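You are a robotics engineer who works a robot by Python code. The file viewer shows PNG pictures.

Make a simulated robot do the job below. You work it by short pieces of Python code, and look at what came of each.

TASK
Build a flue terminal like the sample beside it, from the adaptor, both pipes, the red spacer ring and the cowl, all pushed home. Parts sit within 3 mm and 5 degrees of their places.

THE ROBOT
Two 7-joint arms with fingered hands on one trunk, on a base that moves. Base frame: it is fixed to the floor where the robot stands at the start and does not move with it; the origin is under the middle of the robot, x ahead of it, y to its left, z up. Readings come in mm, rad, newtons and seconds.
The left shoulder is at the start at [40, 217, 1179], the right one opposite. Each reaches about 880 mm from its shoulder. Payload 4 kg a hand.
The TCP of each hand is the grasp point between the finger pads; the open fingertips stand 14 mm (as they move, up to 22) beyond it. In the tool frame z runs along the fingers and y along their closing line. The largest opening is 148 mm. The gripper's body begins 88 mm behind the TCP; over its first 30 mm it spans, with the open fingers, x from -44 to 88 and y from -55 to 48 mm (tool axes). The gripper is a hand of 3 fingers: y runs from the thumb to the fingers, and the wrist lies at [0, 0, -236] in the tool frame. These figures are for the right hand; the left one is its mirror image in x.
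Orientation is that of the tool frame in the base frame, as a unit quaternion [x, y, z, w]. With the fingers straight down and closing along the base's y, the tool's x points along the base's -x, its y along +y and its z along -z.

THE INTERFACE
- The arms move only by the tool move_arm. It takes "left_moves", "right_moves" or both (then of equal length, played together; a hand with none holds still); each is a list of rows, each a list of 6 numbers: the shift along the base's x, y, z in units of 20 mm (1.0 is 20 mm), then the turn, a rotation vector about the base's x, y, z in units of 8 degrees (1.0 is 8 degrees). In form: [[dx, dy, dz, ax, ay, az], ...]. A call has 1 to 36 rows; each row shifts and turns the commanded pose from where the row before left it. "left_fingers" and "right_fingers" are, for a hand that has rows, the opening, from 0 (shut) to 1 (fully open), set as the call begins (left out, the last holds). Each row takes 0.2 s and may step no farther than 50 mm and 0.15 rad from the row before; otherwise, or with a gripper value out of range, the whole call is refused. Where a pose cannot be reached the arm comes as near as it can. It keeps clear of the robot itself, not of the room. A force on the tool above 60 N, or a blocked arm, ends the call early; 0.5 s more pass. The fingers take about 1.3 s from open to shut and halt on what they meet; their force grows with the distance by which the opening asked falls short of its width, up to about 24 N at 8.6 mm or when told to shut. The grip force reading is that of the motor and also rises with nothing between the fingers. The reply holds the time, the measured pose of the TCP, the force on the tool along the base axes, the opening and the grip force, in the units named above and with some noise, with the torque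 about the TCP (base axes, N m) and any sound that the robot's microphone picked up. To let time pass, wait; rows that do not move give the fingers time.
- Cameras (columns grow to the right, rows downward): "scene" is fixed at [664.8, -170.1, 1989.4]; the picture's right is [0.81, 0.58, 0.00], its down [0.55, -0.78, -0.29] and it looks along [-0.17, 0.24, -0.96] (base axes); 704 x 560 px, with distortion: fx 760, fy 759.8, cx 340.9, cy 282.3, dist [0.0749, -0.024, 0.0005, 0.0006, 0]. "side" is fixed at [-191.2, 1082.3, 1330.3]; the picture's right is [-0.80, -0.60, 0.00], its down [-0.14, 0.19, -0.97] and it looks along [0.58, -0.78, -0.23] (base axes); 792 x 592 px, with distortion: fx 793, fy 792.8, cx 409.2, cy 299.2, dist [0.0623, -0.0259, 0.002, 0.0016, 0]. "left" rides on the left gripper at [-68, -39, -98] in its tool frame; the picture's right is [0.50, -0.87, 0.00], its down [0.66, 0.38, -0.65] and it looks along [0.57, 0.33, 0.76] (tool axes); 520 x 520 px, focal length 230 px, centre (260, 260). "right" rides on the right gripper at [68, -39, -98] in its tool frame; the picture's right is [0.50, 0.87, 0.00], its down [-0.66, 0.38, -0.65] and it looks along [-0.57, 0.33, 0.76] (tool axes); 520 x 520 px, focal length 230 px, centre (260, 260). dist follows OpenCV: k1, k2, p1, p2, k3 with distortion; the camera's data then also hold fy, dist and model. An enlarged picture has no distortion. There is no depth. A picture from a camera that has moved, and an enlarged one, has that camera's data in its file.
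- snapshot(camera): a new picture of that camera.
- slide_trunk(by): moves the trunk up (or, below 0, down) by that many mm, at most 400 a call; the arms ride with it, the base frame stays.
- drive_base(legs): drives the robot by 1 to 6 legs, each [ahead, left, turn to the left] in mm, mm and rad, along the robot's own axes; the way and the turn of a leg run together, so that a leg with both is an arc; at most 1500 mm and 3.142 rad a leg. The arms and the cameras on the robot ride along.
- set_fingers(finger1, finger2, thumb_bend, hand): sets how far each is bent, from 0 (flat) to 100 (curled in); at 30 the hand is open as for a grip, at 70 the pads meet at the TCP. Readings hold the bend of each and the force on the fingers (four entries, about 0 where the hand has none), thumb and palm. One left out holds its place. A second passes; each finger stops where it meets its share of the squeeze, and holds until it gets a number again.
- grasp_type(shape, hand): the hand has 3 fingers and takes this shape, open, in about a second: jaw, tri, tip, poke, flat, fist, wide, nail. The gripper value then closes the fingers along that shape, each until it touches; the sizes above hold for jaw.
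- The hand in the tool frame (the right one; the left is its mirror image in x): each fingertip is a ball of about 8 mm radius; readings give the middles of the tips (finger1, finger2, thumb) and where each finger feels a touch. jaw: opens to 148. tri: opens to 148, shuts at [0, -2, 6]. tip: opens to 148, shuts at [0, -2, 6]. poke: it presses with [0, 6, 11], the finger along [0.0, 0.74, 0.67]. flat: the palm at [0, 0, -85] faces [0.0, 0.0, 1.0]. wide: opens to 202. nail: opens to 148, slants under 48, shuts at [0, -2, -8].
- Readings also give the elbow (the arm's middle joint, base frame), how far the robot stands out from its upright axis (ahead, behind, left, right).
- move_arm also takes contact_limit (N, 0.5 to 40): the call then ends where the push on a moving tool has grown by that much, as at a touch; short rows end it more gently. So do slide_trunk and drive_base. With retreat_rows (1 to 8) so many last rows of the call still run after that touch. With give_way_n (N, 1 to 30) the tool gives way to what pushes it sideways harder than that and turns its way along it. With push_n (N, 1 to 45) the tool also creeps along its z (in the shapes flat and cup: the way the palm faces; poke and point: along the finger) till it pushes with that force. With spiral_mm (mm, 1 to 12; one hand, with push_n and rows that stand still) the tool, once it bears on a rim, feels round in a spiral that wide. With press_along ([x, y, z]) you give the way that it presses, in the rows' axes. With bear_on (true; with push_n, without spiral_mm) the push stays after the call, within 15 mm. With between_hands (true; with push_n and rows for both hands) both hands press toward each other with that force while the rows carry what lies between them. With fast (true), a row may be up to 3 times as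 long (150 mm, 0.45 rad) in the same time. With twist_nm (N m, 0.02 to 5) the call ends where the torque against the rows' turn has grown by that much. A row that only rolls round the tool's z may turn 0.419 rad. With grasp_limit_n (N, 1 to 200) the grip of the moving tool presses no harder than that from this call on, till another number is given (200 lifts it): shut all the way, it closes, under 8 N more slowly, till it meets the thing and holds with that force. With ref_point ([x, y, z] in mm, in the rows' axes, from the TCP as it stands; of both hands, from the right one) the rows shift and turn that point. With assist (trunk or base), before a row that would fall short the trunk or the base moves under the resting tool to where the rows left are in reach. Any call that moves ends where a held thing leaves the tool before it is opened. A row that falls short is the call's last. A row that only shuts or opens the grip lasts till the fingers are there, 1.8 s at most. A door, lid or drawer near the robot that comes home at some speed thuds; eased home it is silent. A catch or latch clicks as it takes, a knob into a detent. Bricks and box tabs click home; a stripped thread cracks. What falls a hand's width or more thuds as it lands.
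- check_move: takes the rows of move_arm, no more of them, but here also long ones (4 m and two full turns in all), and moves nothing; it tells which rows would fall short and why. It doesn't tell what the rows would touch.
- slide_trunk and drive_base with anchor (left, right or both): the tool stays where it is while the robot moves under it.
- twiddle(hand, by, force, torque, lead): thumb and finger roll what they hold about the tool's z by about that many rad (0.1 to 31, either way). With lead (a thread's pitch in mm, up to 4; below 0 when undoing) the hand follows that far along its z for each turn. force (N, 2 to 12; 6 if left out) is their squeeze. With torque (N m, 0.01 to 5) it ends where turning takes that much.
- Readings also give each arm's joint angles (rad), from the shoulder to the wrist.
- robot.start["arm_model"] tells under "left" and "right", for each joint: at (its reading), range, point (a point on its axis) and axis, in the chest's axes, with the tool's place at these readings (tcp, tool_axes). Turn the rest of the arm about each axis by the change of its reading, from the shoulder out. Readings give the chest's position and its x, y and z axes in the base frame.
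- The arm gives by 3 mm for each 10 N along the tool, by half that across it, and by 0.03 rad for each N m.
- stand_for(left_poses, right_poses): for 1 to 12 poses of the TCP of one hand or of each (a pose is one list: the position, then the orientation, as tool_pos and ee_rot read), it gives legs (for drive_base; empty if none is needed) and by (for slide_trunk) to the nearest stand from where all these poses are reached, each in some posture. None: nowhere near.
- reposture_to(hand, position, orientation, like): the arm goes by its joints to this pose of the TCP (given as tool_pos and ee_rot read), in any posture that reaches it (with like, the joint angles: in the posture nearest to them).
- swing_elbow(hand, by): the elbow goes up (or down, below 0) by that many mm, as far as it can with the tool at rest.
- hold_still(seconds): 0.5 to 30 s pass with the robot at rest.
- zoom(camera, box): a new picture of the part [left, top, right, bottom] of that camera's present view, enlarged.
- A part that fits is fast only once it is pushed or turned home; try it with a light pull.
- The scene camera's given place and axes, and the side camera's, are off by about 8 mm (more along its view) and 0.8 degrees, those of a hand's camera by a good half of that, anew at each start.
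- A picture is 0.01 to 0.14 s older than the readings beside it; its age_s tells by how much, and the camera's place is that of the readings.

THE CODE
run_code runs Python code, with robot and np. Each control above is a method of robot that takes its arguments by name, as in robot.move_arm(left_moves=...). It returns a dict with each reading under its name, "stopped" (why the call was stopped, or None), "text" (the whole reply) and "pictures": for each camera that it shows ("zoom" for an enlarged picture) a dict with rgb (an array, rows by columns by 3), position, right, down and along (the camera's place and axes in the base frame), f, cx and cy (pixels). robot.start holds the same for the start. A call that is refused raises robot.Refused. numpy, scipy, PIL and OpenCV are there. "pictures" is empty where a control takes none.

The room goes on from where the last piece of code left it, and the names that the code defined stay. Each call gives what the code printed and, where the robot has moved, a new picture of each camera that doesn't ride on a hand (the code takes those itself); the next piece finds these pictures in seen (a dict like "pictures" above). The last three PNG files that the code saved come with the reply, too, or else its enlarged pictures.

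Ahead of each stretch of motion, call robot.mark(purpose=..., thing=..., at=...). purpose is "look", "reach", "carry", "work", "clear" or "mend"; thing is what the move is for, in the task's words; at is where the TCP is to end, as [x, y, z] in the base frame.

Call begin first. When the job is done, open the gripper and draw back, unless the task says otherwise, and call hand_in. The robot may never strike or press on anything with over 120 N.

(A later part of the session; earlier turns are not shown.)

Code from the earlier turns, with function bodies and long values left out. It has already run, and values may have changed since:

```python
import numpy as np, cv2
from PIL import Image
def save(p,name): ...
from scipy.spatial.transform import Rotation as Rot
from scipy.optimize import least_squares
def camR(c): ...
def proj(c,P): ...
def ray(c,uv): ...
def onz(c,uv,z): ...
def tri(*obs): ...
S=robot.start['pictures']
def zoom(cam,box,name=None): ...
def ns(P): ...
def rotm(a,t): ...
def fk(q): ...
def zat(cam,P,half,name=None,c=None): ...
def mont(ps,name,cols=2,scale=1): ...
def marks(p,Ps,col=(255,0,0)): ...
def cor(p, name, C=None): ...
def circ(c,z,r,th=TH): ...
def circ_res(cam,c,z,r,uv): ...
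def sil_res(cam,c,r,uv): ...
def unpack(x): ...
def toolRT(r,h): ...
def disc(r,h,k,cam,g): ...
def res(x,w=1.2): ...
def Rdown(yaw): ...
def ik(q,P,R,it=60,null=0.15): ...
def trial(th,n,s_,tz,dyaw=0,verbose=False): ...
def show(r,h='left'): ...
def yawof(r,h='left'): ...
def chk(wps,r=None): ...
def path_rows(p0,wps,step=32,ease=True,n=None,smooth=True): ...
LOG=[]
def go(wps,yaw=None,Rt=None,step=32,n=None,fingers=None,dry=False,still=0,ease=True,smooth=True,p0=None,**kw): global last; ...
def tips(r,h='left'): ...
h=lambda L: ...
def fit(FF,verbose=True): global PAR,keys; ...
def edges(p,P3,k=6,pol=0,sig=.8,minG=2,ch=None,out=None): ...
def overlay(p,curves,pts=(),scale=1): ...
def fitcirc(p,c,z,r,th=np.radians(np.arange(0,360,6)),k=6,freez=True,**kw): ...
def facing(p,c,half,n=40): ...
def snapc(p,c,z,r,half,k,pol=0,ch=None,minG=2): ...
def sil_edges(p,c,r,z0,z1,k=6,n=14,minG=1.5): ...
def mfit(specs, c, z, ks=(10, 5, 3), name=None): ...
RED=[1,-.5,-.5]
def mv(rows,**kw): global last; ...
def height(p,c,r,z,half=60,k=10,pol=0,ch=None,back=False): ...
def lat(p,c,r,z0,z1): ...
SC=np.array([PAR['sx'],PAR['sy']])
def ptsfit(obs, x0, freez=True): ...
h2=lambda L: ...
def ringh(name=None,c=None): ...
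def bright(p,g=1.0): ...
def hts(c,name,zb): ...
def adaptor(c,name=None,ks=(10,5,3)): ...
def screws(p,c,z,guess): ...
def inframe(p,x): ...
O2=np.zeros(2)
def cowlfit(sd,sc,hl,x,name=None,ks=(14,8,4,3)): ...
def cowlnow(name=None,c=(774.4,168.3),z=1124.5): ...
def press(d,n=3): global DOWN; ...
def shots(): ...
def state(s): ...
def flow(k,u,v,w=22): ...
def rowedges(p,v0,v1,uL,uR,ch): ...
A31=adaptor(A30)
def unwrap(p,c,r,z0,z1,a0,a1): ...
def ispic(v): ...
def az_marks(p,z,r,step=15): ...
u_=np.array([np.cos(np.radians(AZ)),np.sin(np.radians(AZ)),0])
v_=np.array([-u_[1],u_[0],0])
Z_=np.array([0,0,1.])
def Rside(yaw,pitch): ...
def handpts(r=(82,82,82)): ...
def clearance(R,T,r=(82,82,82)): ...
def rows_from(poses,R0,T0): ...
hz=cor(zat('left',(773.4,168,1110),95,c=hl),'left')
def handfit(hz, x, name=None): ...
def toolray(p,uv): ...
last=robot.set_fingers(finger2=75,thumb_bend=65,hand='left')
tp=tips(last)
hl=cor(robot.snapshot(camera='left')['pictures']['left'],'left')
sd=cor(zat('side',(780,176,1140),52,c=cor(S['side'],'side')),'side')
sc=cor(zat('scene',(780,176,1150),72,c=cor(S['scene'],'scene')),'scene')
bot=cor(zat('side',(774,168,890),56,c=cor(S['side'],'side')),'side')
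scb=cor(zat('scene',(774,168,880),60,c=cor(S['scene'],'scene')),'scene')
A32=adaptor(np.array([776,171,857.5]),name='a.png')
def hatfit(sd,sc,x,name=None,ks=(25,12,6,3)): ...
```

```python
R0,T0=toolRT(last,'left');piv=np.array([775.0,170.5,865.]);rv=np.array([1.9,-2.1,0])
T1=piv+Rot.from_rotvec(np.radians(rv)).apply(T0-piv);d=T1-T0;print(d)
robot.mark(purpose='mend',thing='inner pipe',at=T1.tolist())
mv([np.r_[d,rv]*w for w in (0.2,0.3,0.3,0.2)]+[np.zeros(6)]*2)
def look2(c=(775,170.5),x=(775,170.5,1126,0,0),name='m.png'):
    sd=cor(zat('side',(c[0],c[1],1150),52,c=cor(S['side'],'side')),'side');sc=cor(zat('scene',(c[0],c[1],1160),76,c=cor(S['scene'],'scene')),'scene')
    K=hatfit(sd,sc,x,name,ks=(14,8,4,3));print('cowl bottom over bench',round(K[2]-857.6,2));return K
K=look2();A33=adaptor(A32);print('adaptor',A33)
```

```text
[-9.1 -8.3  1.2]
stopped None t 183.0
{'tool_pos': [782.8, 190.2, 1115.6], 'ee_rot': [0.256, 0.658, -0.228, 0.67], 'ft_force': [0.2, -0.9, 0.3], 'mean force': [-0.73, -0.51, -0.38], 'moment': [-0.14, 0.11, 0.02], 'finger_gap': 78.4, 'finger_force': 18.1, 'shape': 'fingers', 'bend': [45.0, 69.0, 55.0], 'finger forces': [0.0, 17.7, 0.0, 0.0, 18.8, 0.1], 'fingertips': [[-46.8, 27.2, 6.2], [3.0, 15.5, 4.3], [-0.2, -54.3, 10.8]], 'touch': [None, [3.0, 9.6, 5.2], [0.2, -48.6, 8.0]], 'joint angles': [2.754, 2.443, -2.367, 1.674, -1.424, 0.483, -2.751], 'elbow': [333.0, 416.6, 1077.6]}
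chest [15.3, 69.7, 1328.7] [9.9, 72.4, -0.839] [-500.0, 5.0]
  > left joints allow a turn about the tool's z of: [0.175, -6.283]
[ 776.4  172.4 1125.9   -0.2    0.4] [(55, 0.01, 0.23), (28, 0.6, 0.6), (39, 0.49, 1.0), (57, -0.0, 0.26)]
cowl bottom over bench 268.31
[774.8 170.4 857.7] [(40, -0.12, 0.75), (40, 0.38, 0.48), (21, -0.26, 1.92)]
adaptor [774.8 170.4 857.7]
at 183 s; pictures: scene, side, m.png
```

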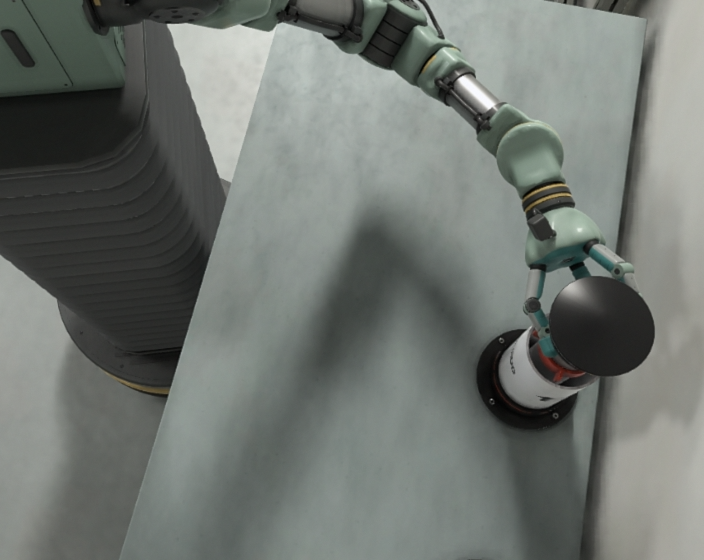

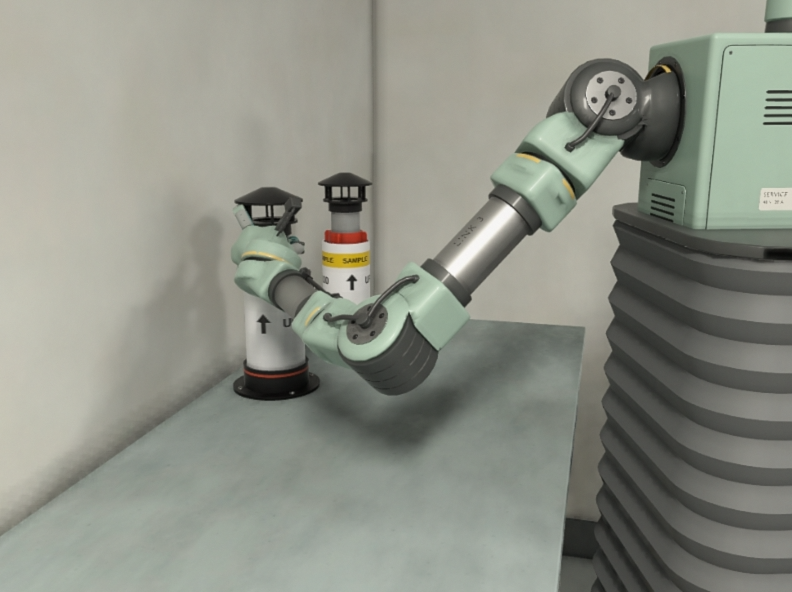

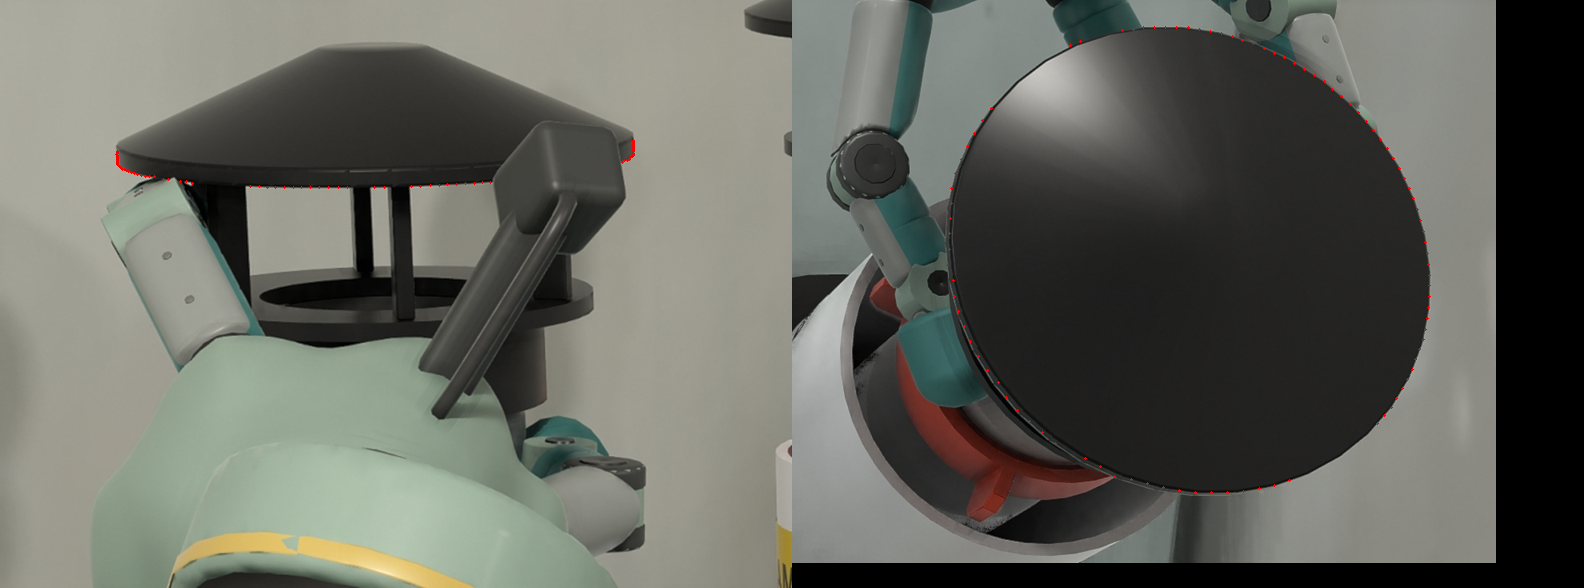

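```python
robot.mark(purpose='work',thing='inner pipe',at=[780.5,187.5,1108.0])
DOWN=np.zeros(3)
press(-3.5*v_-7*Z_,3)
F=np.array(last['left_mean force']);print('F u,v,z',F@u_,F@v_,F[2],' M u,v',np.array(last['left_moment'])@u_,np.array(last['left_moment'])@v_)
K=look2(x=(775,170.5,1125.5,0,0))
```

```text
stopped None t 184.1
{'tool_pos': [781.5, 187.3, 1112.2], 'ee_rot': [0.253, 0.656, -0.228, 0.674], 'ft_force': [-0.6, -0.5, 5.3], 'mean force': [-0.96, 1.14, 6.28], 'moment': [-0.28, 0.2, -0.03], 'finger_gap': 76.9, 'finger_force': 18.0, 'shape': 'fingers', 'bend': [45.0, 70.0, 55.0], 'finger forces': [0.1, 18.2, 0.0, 0.1, 18.0, 0.0], 'fingertips': [[-46.8, 27.2, 6.2], [1.5, 17.1, 3.6], [0.6, -52.0, 10.9]], 'touch': [None, [2.5, 12.1, 5.0], [-0.1, -47.7, 7.2]], 'joint angles': [2.766, 2.456, -2.372, 1.672, -1.417, 0.483, -2.77], 'elbow': [331.4, 412.6, 1072.6]}
chest [14.4, 69.2, 1329.0] [9.9, 72.4, -0.839] [-500.0, 5.0]
  > left joints allow a turn about the tool's z of: [0.175, -6.283]
  > heard: snap
F u,v,z -1.4681805404368735 0.2562145598565572 6.28  M u,v -0.3430499660106217 -0.026771642088435386
[ 775.   171.  1124.9   -0.     0.1] [(56, -0.01, 0.13), (28, 0.83, 0.83), (40, -0.74, 1.0), (57, -0.0, 0.25)]
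cowl bottom over bench 267.26
at 184 s; pictures: scene, side, m.png
```

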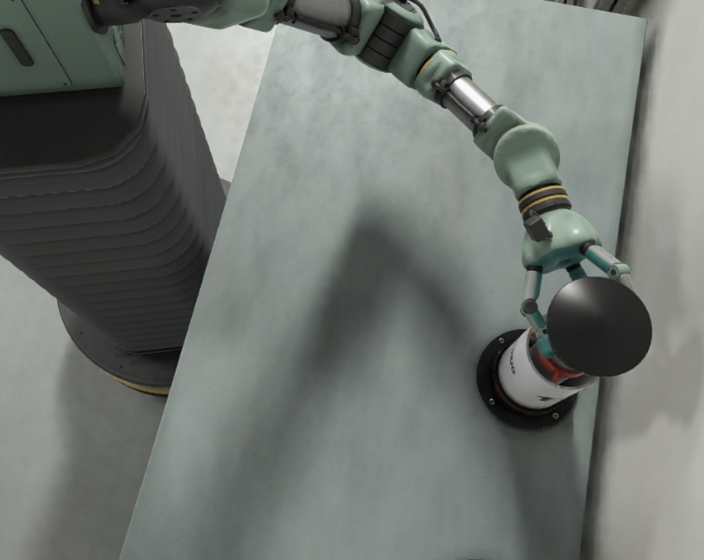

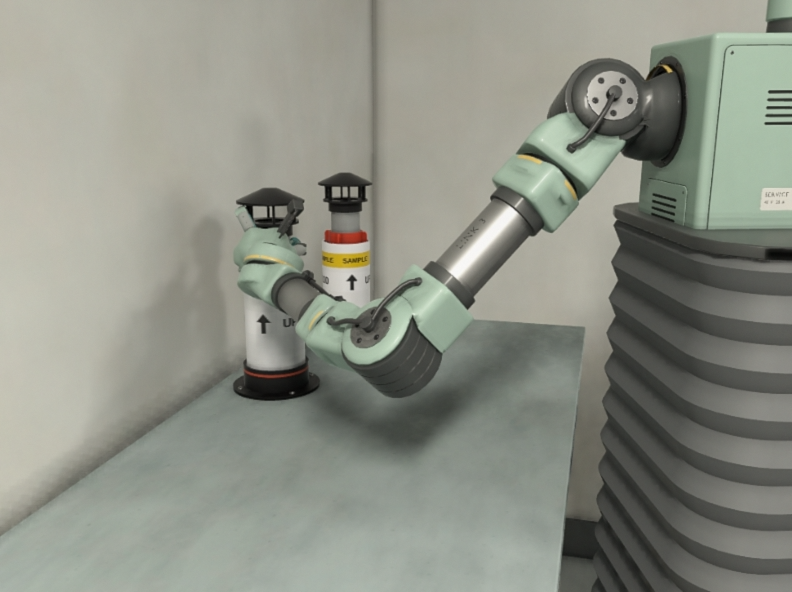

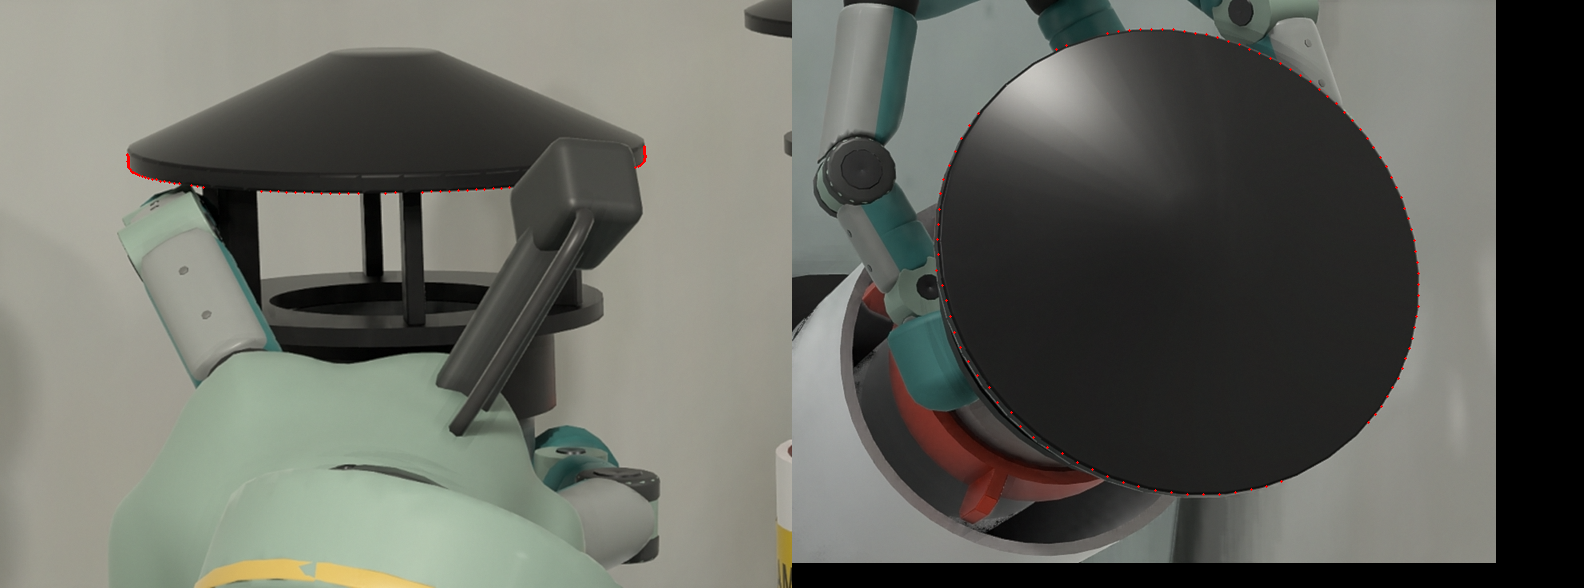

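```python
robot.mark(purpose='work',thing='inner pipe',at=[783.0,189.5,1117.0])
press(2.3*v_+10.5*Z_,4)
F=np.array(last['left_mean force']);print('F u,v,z',F@u_,F@v_,F[2],' M u,v',np.array(last['left_moment'])@u_,np.array(last['left_moment'])@v_)
K=look2(x=(775,170.5,1125.2,0,0));A34=adaptor(A33);print('adaptor',A34)
```

```text
stopped None t 185.4
{'tool_pos': [783.1, 190.1, 1114.9], 'ee_rot': [0.258, 0.658, -0.226, 0.67], 'ft_force': [0.5, 0.1, -8.7], 'mean force': [-0.45, 0.15, -7.4], 'moment': [0.07, 0.0, 0.02], 'finger_gap': 76.9, 'finger_force': 17.9, 'shape': 'fingers', 'bend': [45.0, 68.0, 55.0], 'finger forces': [0.3, 17.2, 0.0, 0.0, 17.7, 0.0], 'fingertips': [[-46.8, 27.2, 6.2], [3.9, 17.2, 5.3], [0.6, -52.0, 10.9]], 'touch': [[-56.9, 24.8, -13.9], [3.1, 11.7, 5.2], [-0.4, -47.1, 7.3]], 'joint angles': [2.747, 2.438, -2.37, 1.681, -1.429, 0.473, -2.738], 'elbow': [332.2, 417.2, 1080.9]}
chest [17.5, 69.5, 1328.5] [9.9, 72.3, -0.839] [-500.0, 5.0]
  > left joints allow a turn about the tool's z of: [0.175, -6.283]
F u,v,z -0.441138140856521 -0.17434775789109597 -7.4  M u,v 0.053623111018328465 0.04499513267805775
[ 778.3  172.7 1124.8    0.1    0.1] [(51, -0.03, 0.16), (28, 0.48, 0.48), (40, -0.03, 1.02), (57, -0.23, 0.28)]
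cowl bottom over bench 267.18
[778.6 172.1 857.6] [(40, -0.04, 0.26), (35, 1.0, 1.02), (20, 0.35, 0.75)]
adaptor [778.6 172.1 857.6]
at 185 s; pictures: scene, side, m.png
```

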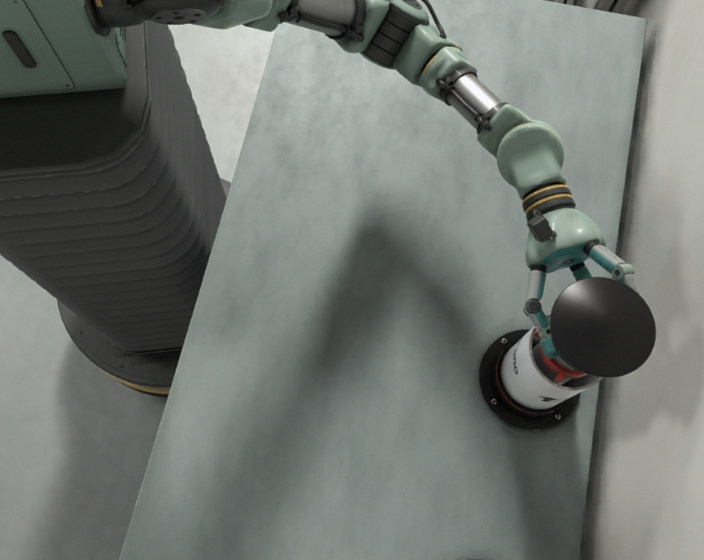

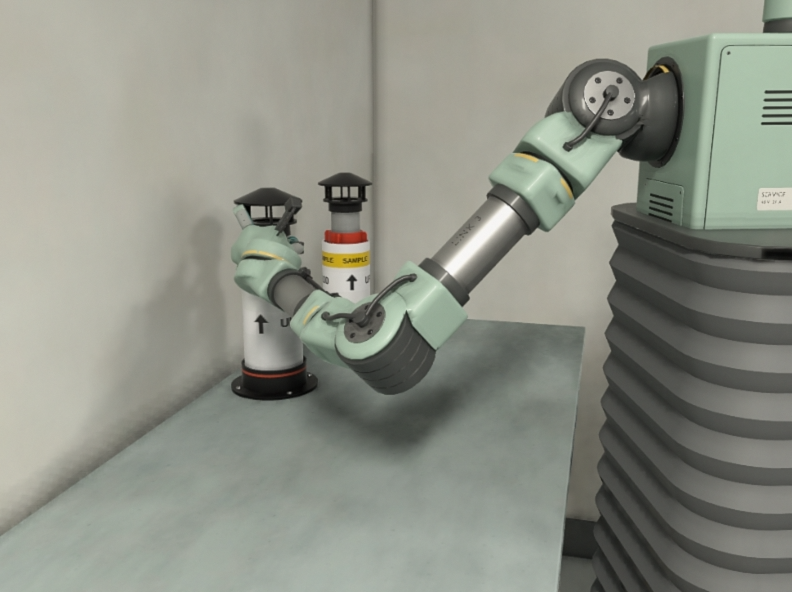

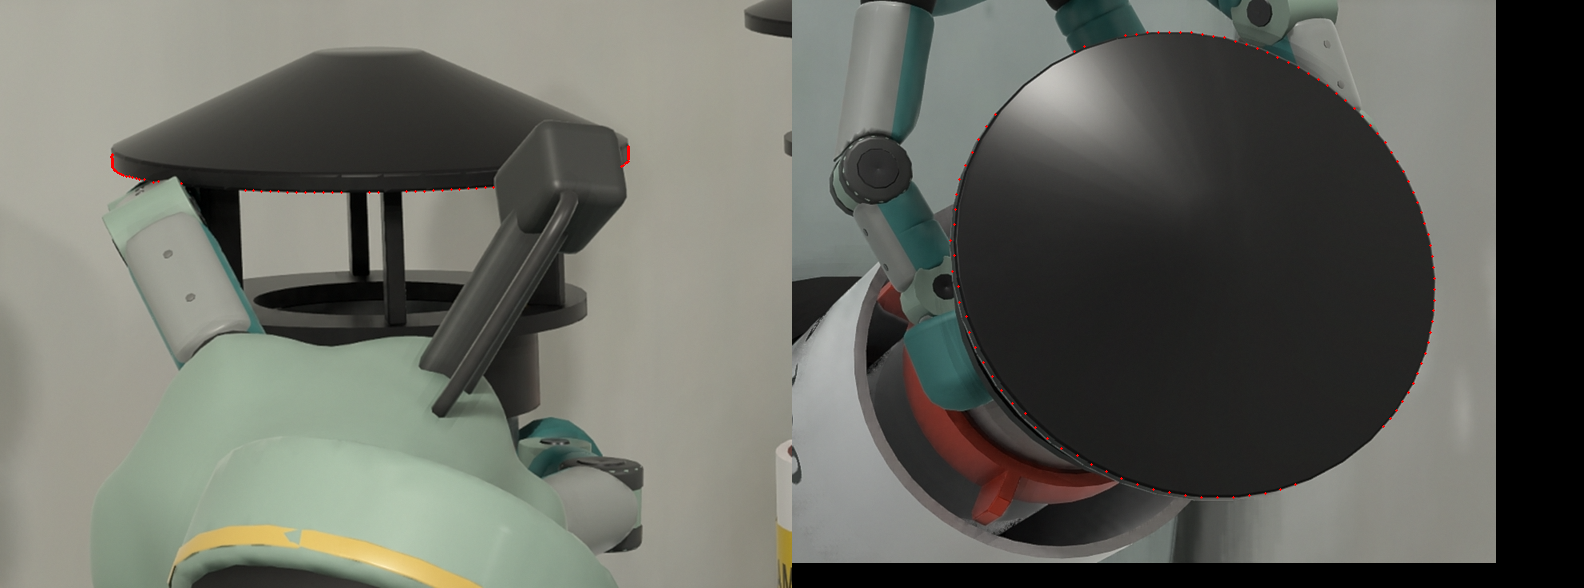

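```python
robot.mark(purpose='clear',thing='inner pipe',at=[785.0,192.5,1113.0])
mv([-2.6*Z_,-2.6*Z_,-0.8*Z_+1.5*v_,2*v_,0*Z_,0*Z_])
F=np.array(last['left_mean force']);print('F u,v,z',F@u_,F@v_,F[2],' M u,v',np.array(last['left_moment'])@u_,np.array(last['left_moment'])@v_)
K=look2(x=(779,173.5,1124.8,0,0));A35=adaptor(A34);print('adaptor',A35)
```

```text
stopped None t 186.7
{'tool_pos': [783.4, 190.4, 1114.0], 'ee_rot': [0.257, 0.657, -0.228, 0.671], 'ft_force': [-0.5, -0.7, 1.1], 'mean force': [-1.6, -1.16, 0.69], 'moment': [-0.09, 0.07, -0.03], 'finger_gap': 77.2, 'finger_force': 18.3, 'shape': 'fingers', 'bend': [45.0, 69.0, 55.0], 'finger forces': [0.1, 17.1, 0.0, 0.1, 19.6, 0.1], 'fingertips': [[-46.8, 27.2, 6.2], [3.1, 16.8, 4.2], [0.6, -52.0, 10.9]], 'touch': [None, [3.0, 11.8, 5.3], [0.7, -48.1, 8.0]], 'joint angles': [2.763, 2.445, -2.367, 1.662, -1.408, 0.494, -2.78], 'elbow': [334.2, 412.3, 1071.7]}
chest [15.4, 69.4, 1328.9] [9.9, 72.3, -0.839] [-500.0, 5.0]
  > left joints allow a turn about the tool's z of: [0.175, -6.283]
F u,v,z -0.4800374817539794 -1.9170717295164772 0.69  M u,v -0.11393913255876577 -0.004227773853460063
[ 778.5  173.6 1124.8    0.     0.1] [(56, -0.0, 0.22), (28, 0.59, 0.59), (40, -0.22, 1.01), (58, -0.2, 0.29)]
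cowl bottom over bench 267.19
[778.9 173.  857.4] [(40, -0.02, 0.23), (30, 0.72, 0.94), (21, 0.6, 0.63)]
adaptor [778.9 173.  857.4]
at 187 s; pictures: scene, side, m.png
```

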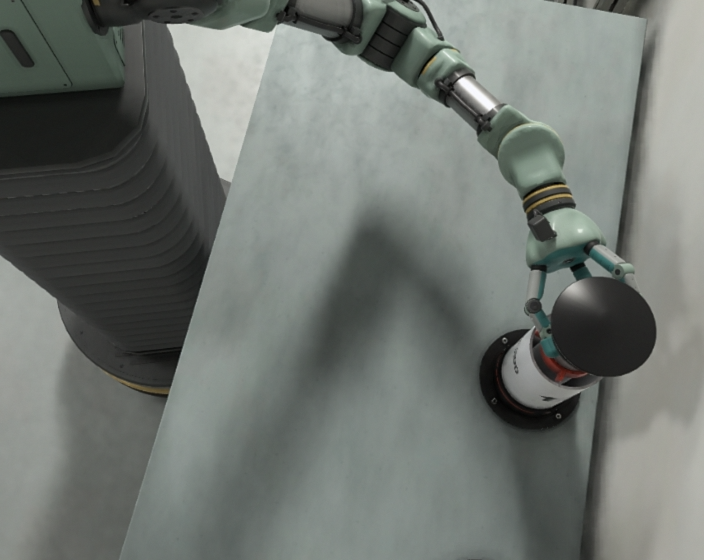

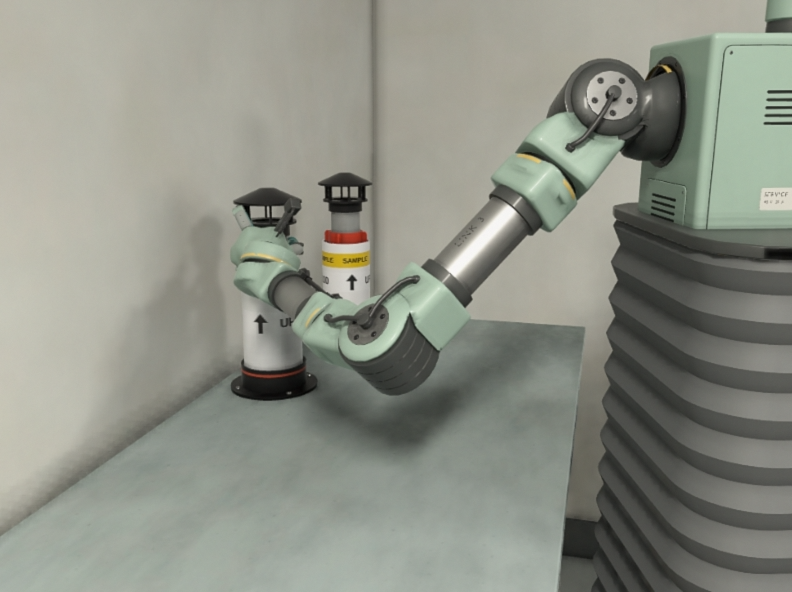

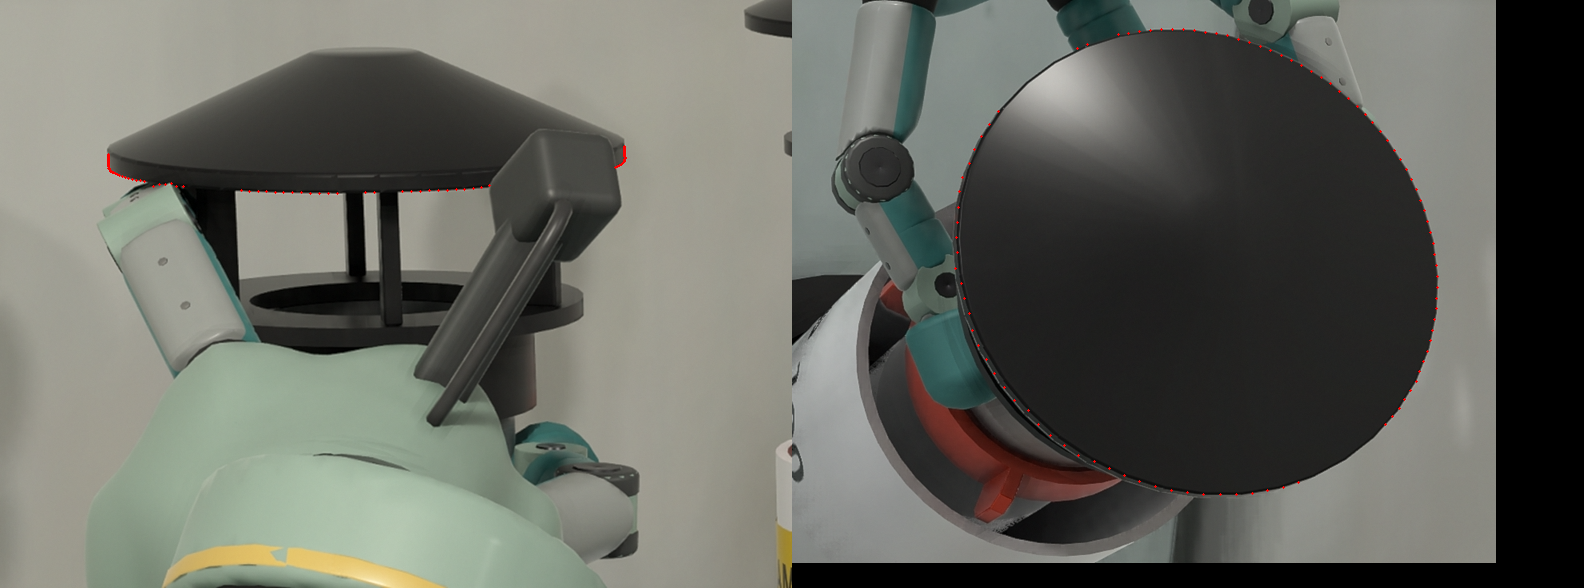

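```python
last=robot.set_fingers(finger2=63,thumb_bend=35,hand='left');LOG.append(last);show(last)
F=np.array(last['left_mean force']);print('F u,v,z',F@u_,F@v_,F[2])
print(tips(last))
K=look2(x=(777,171.5,1124.8,0,0));A36=adaptor(A35);print('adaptor',A36)
hl=cor(robot.snapshot(camera='left')['pictures']['left'],'left');Image.fromarray(cv2.resize(hl['rgb'],None,fx=1.6,fy=1.6)).save('hl.png')
```

```text
stopped None t 188.1
{'tool_pos': [785.4, 192.8, 1111.5], 'ee_rot': [0.257, 0.658, -0.225, 0.671], 'ft_force': [1.5, 0.9, -2.2], 'mean force': [0.0, 0.65, 0.26], 'moment': [0.03, -0.01, -0.02], 'finger_gap': 105.2, 'finger_force': 1.7, 'shape': 'fingers', 'bend': [45.0, 63.0, 34.0], 'finger forces': [0.0, 2.2, 0.0, 0.0, 0.1, 0.0], 'fingertips': [[-46.8, 27.2, 6.2], [14.7, 15.1, 7.6], [-0.1, -82.8, 4.3]], 'touch': [None, [13.8, 8.3, 8.0], None], 'joint angles': [2.761, 2.445, -2.367, 1.658, -1.41, 0.492, -2.782], 'elbow': [334.2, 412.3, 1071.7]}
chest [14.9, 70.5, 1328.5] [9.9, 72.4, -0.839] [-500.0, 5.0]
F u,v,z -0.4178119462962505 0.4979288880273357 0.26
[[ 806.   208.  1159.6]
 [ 801.4  200.  1097.6]
 [ 735.7  126.6 1107.6]]
[ 778.7  172.8 1124.8    0.1    0.1] [(62, 0.0, 0.02), (28, 0.47, 0.61), (40, -0.02, 1.13), (57, -0.22, 0.48)]
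cowl bottom over bench 267.24
[779.2 172.4 857.5] [(40, -0.13, 0.24), (32, 0.61, 1.0), (20, 0.29, 0.57)]
adaptor [779.2 172.4 857.5]
at 188 s; pictures: scene, side, m.png, hl.png
```

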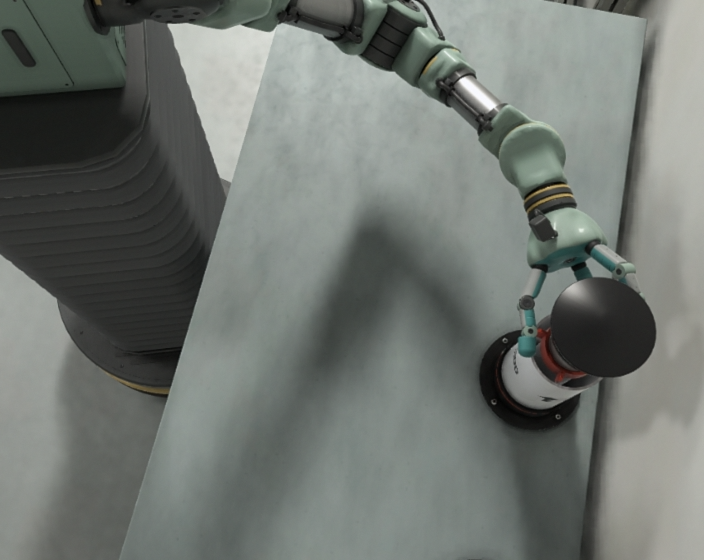

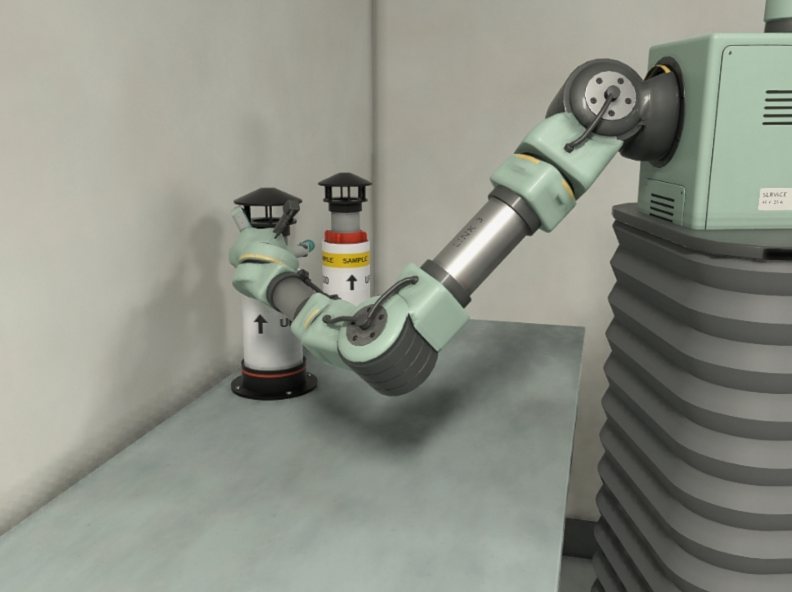

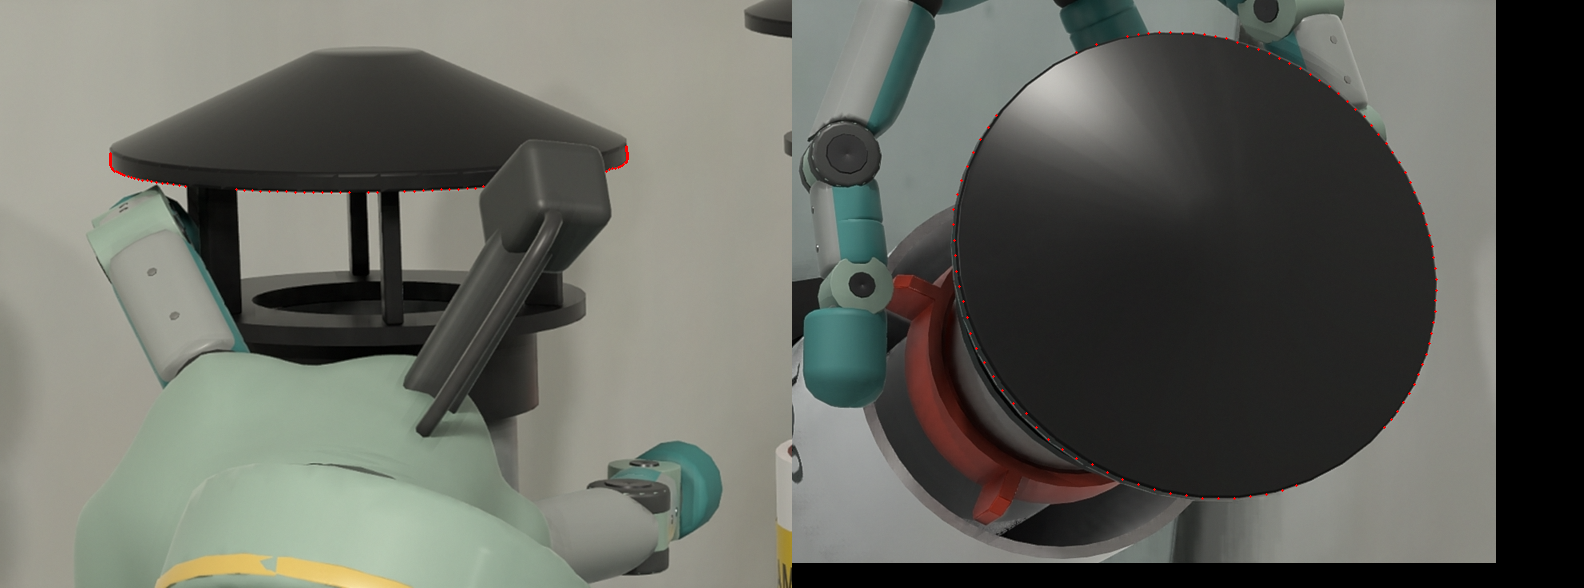

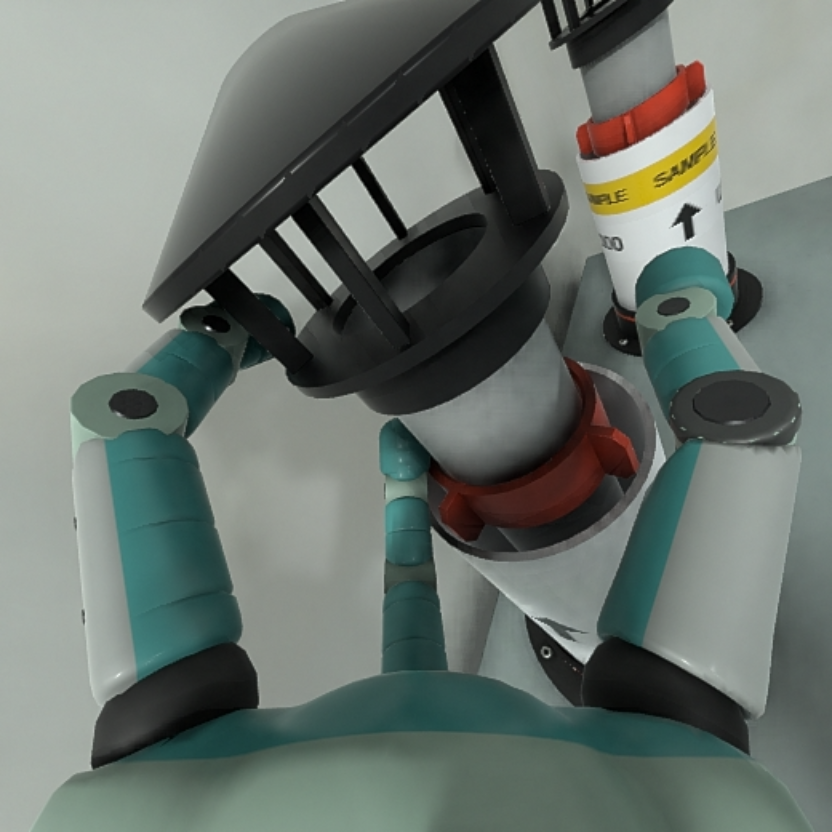

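```python
hz3=cor(zat('left',(778.7,172.8,1098),100,c=hl),'left')
def ringcollar(p,c0,zc,name=None):
    ims=[]
    x=np.r_[c0,zc]
    for k in (14,7,4):
        c=x[:2]
        obs=[(0,34.9,edges(p,circ(c,x[2],34.9,facing(p,c,55,60)),k,pol=1,out=np.r_[c,x[2]+10])),(None,34.9,sil_edges(p,c,34.9,x[2]+1,x[2]+6,k))]
        f=lambda x:[sil_res(p,x[:2],r,E) if z is None else circ_res(p,x[:2],x[2]+z,r,E) for z,r,E in obs if len(E)]
        x=least_squares(lambda x:np.concatenate(f(x)),x,loss='cauchy',f_scale=1.).x
    print('collar',np.round(x,2).tolist(),[(len(a),round(float(np.median(np.abs(a))),2)) for a in f(x)]);Es=[o[2] for o in obs]
    y=x-[0,0,42.3]
    for k in (12,6,4):
        c=y[:2]
        obs=[(0,31.5,edges(p,circ(c,y[2],31.5,facing(p,c,62,70)),k,pol=1,ch=RED,out=np.r_[c,y[2]+10])),
             (-24,35.4,edges(p,circ(c,y[2]-24,35.4,facing(p,c,28,30)),k,pol=-1,ch=RED,out=np.r_[c,y[2]-10]))]
        f=lambda x:[circ_res(p,x[:2],x[2]+z,r,E) for z,r,E in obs if len(E)]
        y=least_squares(lambda x:np.concatenate(f(x)),y,loss='cauchy',f_scale=1.).x
    print('ring',np.round(y,2).tolist(),[(len(a),round(float(np.median(np.abs(a))),2)) for a in f(y)],'diff',np.round(x-y,2).tolist())
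    return overlay(p,[],Es+[o[2] for o in obs],scale=1.5)
mont([ringcollar(hz,[776.3,166.9],1126.4),ringcollar(hz3,[780.5,171.5],1125.0)],'m.png')
```

```text
collar [776.62, 166.71, 1126.26] [(46, 0.37), (28, 0.17)]
ring [778.06, 165.09, 1082.34] [(70, 0.26), (30, 0.25)] diff [-1.43, 1.62, 43.92]
collar [781.14, 169.74, 1124.6] [(60, 0.28), (28, 0.26)]
ring [781.29, 169.23, 1080.07] [(69, 0.66), (30, 0.32)] diff [-0.15, 0.51, 44.54]
at 188 s; pictures: m.png
```

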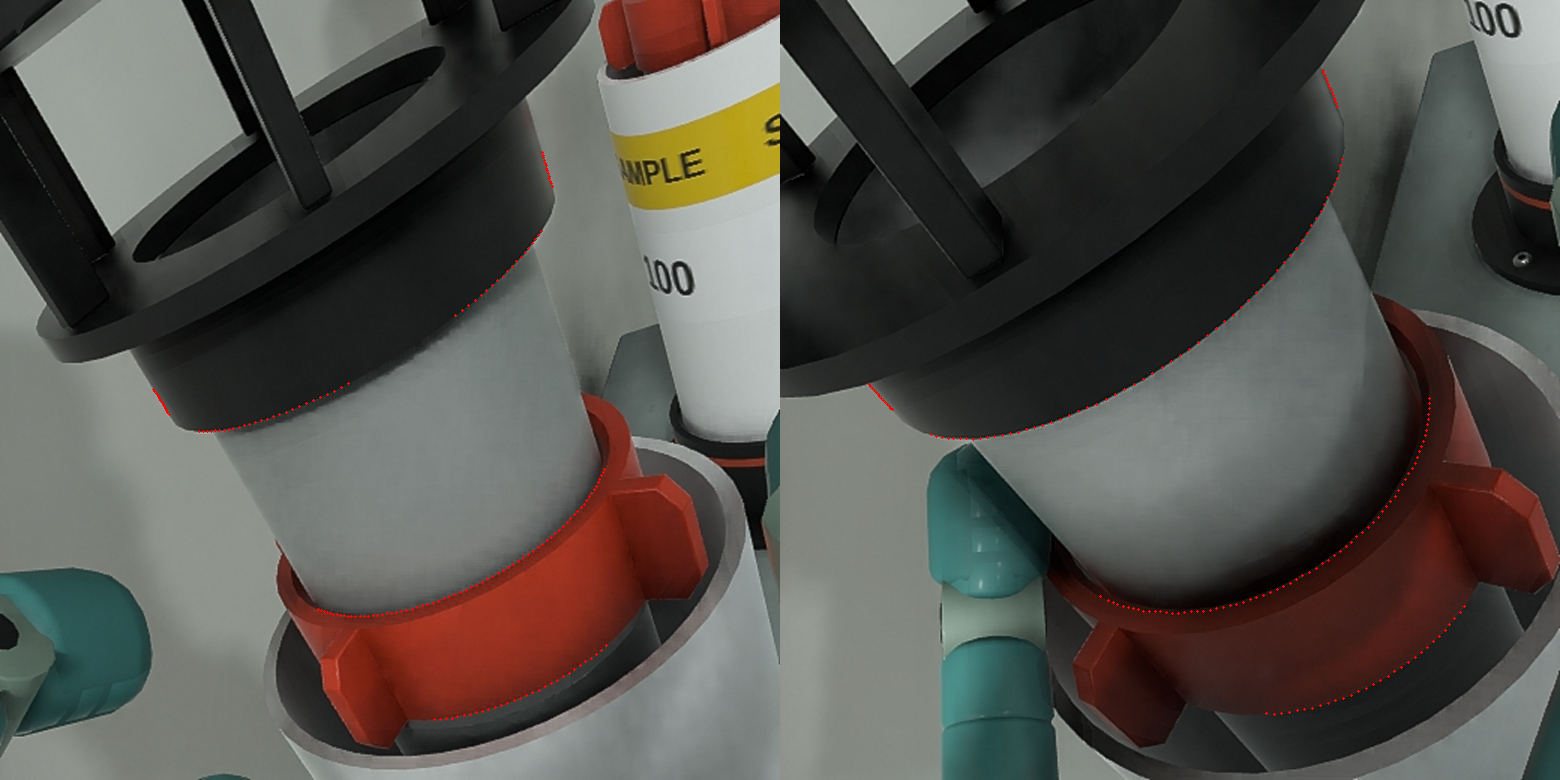

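```python
R0,T0=toolRT(last,'left')
r1=np.array([a*u_+b*v_+c*Z_ for a,b,c in [(0,7,0.5),(-2,8,1.5),(-12,1,1),(-22,0,0),(-28,0,0),(-30,0,2)]])
T1=T0+r1.sum(0);T2=np.array([590,335,1270.])
w=np.array([2,3,3.5,3.5,3,2,1]);w=w/w.sum()
ctrl=T1-55*u_+15*Z_;s=np.cumsum(w)[:,None];Q=(1-s)**2*T1+2*s*(1-s)*ctrl+s**2*T2
r2=np.diff(np.vstack([T1,Q]),axis=0);print(T1,np.linalg.norm(r2,axis=1))
chkr=np.c_[np.vstack([r1,r2])/20,np.zeros((len(r1)+len(r2),3))]
txt=robot.check_move(left_moves=chkr.tolist())['text'];print(txt)
if txt.startswith('every row') and np.linalg.norm(r2,axis=1).max()<50:
    robot.mark(purpose='clear',thing='flue terminal',at=T2.tolist())
    mv(r1)
    if last['stopped'] is None and 'heard' not in last['text']:
        mv(r2,left_fingers=1.0)
```

```text
[ 723.7  265.5 1116.5] [13.6 24.6 36.2 45.1 46.  34.5 18.4]
left hand would fall short: row 10, 11, 12 (row 10: joint 2, 7 at its end (1 is at the shoulder); short by 45.0 mm and 0.0 rad; another posture of the arm reaches the last pose; with assist the robot looks for a place from which the rows are in reach)
left fingertips at the last pose, as now bent (base frame): [[610.0, 349.0, 1319.0], [606.0, 341.0, 1257.0], [541.0, 267.0, 1267.0]]
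at 188 s; pictures: scene, side
```

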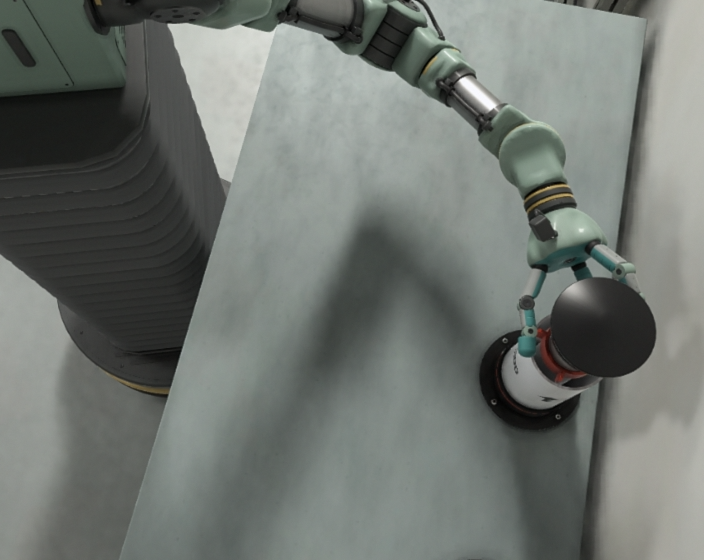

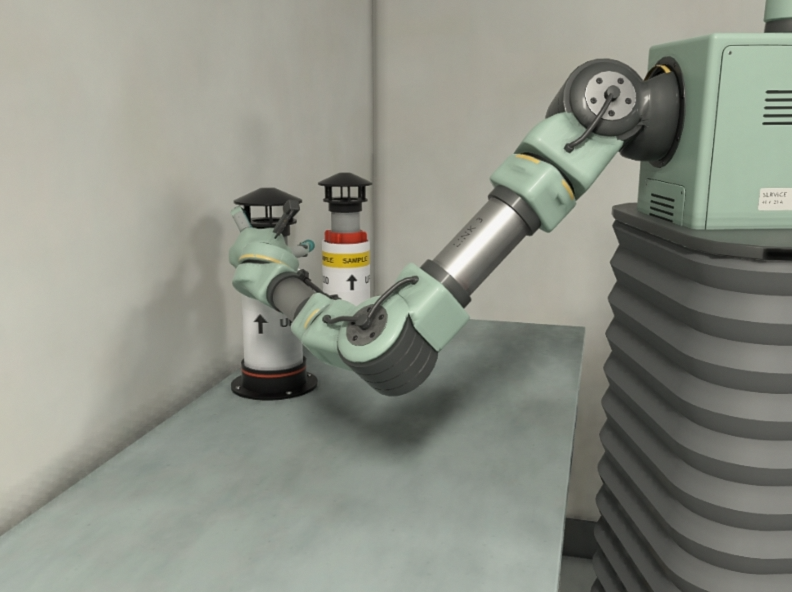

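```python
T2=np.array([630,290,1250.]);R2=Rside(-25,35)
rv=np.degrees(Rot.from_matrix(R2@R0.T).as_rotvec());print(rv,np.linalg.norm(rv))
w=np.array([2.5,3.3,3.5,3.5,3.5,3.3,2.8,2,1]);w=w/w.sum()
ctrl=T1-50*u_+15*Z_;s=np.cumsum(w)[:,None];Q=(1-s)**2*T1+2*s*(1-s)*ctrl+s**2*T2
r2=np.c_[np.diff(np.vstack([T1,Q]),axis=0),np.outer(w,rv)];print(np.linalg.norm(r2[:,:3],axis=1),np.linalg.norm(r2[:,3:],axis=1))
C3=np.array([778.8,172.6,0])
print('clear',[round(clearance(Rot.from_rotvec(np.radians(rv*ss)).as_matrix()@R0,q)) for q,ss in zip(np.vstack([T1,Q]),np.r_[0,s[:,0]])])
chkr=np.vstack([np.c_[r1,np.zeros((len(r1),3))],r2])/[20,20,20,8,8,8]
txt=robot.check_move(left_moves=chkr.tolist())['text'];print(txt)
if txt.startswith('every row') and np.linalg.norm(r2[:,:3],axis=1).max()<50 and np.linalg.norm(r2[:,3:],axis=1).max()<8.55:
    robot.mark(purpose='clear',thing='flue terminal',at=T2.tolist())
    mv(r1)
    if last['stopped'] is None and 'heard' not in last['text']:
        mv(r2,left_fingers=1.0)
```

```text
[27.5 48.  15. ] 57.33730217658463
[10.5 15.1 18.3 21.2 24.5 26.4 25.  19.4 10.2] [5.6 7.4 7.9 7.9 7.9 7.4 6.3 4.5 2.3]
clear [55, 59, 64, 70, 78, 87, 99, 112, 122, 128]
every row is in reach
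left fingertips at the last pose, as now bent (base frame): [[679.0, 296.0, 1273.0], [629.0, 306.0, 1237.0], [597.0, 212.0, 1247.0]]
stopped None t 190.0
{'tool_pos': [722.8, 264.2, 1116.4], 'ee_rot': [0.257, 0.657, -0.226, 0.671], 'ft_force': [-0.5, -0.4, -0.6], 'moment': [0.02, -0.01, 0.01], 'finger_gap': 98.0, 'finger_force': 0.0, 'shape': 'fingers', 'bend': [45.0, 63.0, 37.0], 'finger forces': [0.0, 0.1, 0.0, 0.1, 0.0, 0.1], 'fingertips': [[-46.8, 27.2, 6.2], [18.2, 11.6, 6.1], [0.2, -76.2, 5.9]], 'joint angles': [2.564, 2.567, -2.128, 1.754, -1.293, 0.658, -2.936], 'elbow': [266.3, 442.3, 1076.7]}
chest [15.1, 69.6, 1329.4] [9.9, 72.4, -0.839] [-500.0, 5.0]
  > left joints allow a turn about the tool's z of: [0.0, -6.283]
stopped None t 192.5
{'tool_pos': [629.2, 289.2, 1251.4], 'ee_rot': [0.206, 0.931, -0.066, 0.295], 'ft_force': [0.3, 0.0, 0.1], 'moment': [0.0, 0.01, 0.05], 'finger_gap': 147.2, 'finger_force': 0.1, 'shape': 'jaw', 'bend': [30.0, 30.0, 30.0], 'finger forces': [0.1, 0.0, 0.0, 0.0, 0.0, 0.1], 'fingertips': [[-71.2, 40.7, 6.3], [70.6, 41.4, 6.0], [0.4, -82.5, 5.8]], 'joint angles': [1.309, 2.224, -1.07, 2.168, -1.913, 1.363, -1.511], 'elbow': [301.2, 534.6, 1393.7]}
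chest [15.4, 69.8, 1329.4] [9.9, 72.3, -0.839] [-500.0, 5.0]
  > left joints allow a turn about the tool's z of: [1.571, -5.236]
at 192 s; pictures: scene, side
```

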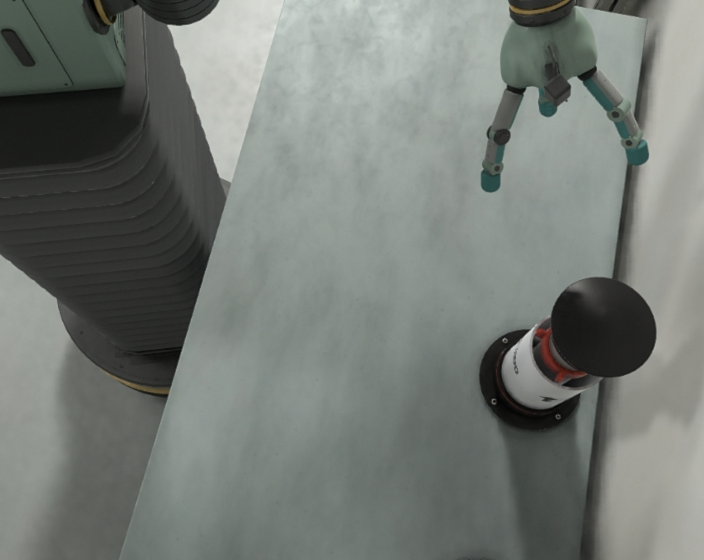

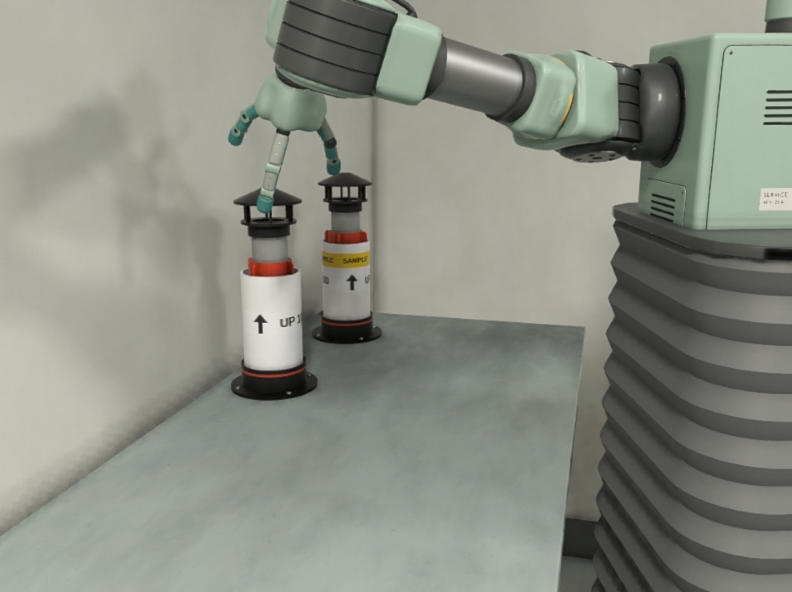

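```python
A37=adaptor(A36);print('adaptor',A37.tolist());print('sample',SC)
ca=A37[:2]
print('built');o1=hts(ca,'a',857.6)
print('sample');o2=hts(np.array(SC[:2]),'s',857.6)
mont([o1,o2],'h.png')
sd=cor(zat('side',(ca[0],ca[1],1140),52,c=cor(S['side'],'side')),'side');sc=cor(zat('scene',(ca[0],ca[1],1150),72,c=cor(S['scene'],'scene')),'scene')
K=cowlfit(sd,sc,None,np.r_[ca,1124.9,0,0]);print('cowl',np.round(K,2).tolist(),'bottom over bench',K[2]-857.6)
top=cor(zat('side',(ca[0],ca[1],1060),66,c=cor(S['side'],'side')),'side');bot=cor(zat('side',(ca[0],ca[1],905),66,c=cor(S['side'],'side')),'side')
print('lateral: outer hi',lat(top,ca,50,1035,1055)[0],'outer lo',lat(bot,ca,50,912,930)[0],'inner',lat(top,ca,30,1092,1118)[0])
z=zat('side',(825,30,1030),150,'z.png',c=cor(S['side'],'side'))
```

```text
[779.1 172.4 857.6] [(40, -0.12, 0.25), (32, 0.79, 0.92), (20, 0.35, 0.86)]
adaptor [779.1404640359092, 172.41396216418772, 857.5723368648677]
sample [ 890.3 -146.5]
built
ring in-edge 224.68 30 0.00780877953428833
outer rim in-edge 204.75 24 0.6970218249498243
diff 19.929817658585534
sample
ring in-edge 225.01 30 0.2725946918694587
outer rim in-edge 204.89 30 0.25349232541491584
diff 20.117837604464285
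[ 779.1  172.9 1125.1   -0.3   -0.2] [(24, 0.49, 0.49), (28, 0.37, 0.37), (22, -1.15, 1.15), (36, 0.02, 0.24), (39, -0.2, 0.96)]
cowl [779.06, 172.87, 1125.13, -0.25, -0.16] bottom over bench 267.52920232399845
lateral: outer hi [0.4 0.1] outer lo [0.4 0.1] inner [ 0.3 -0.1]
at 192 s; pictures: h.png, z.png
```

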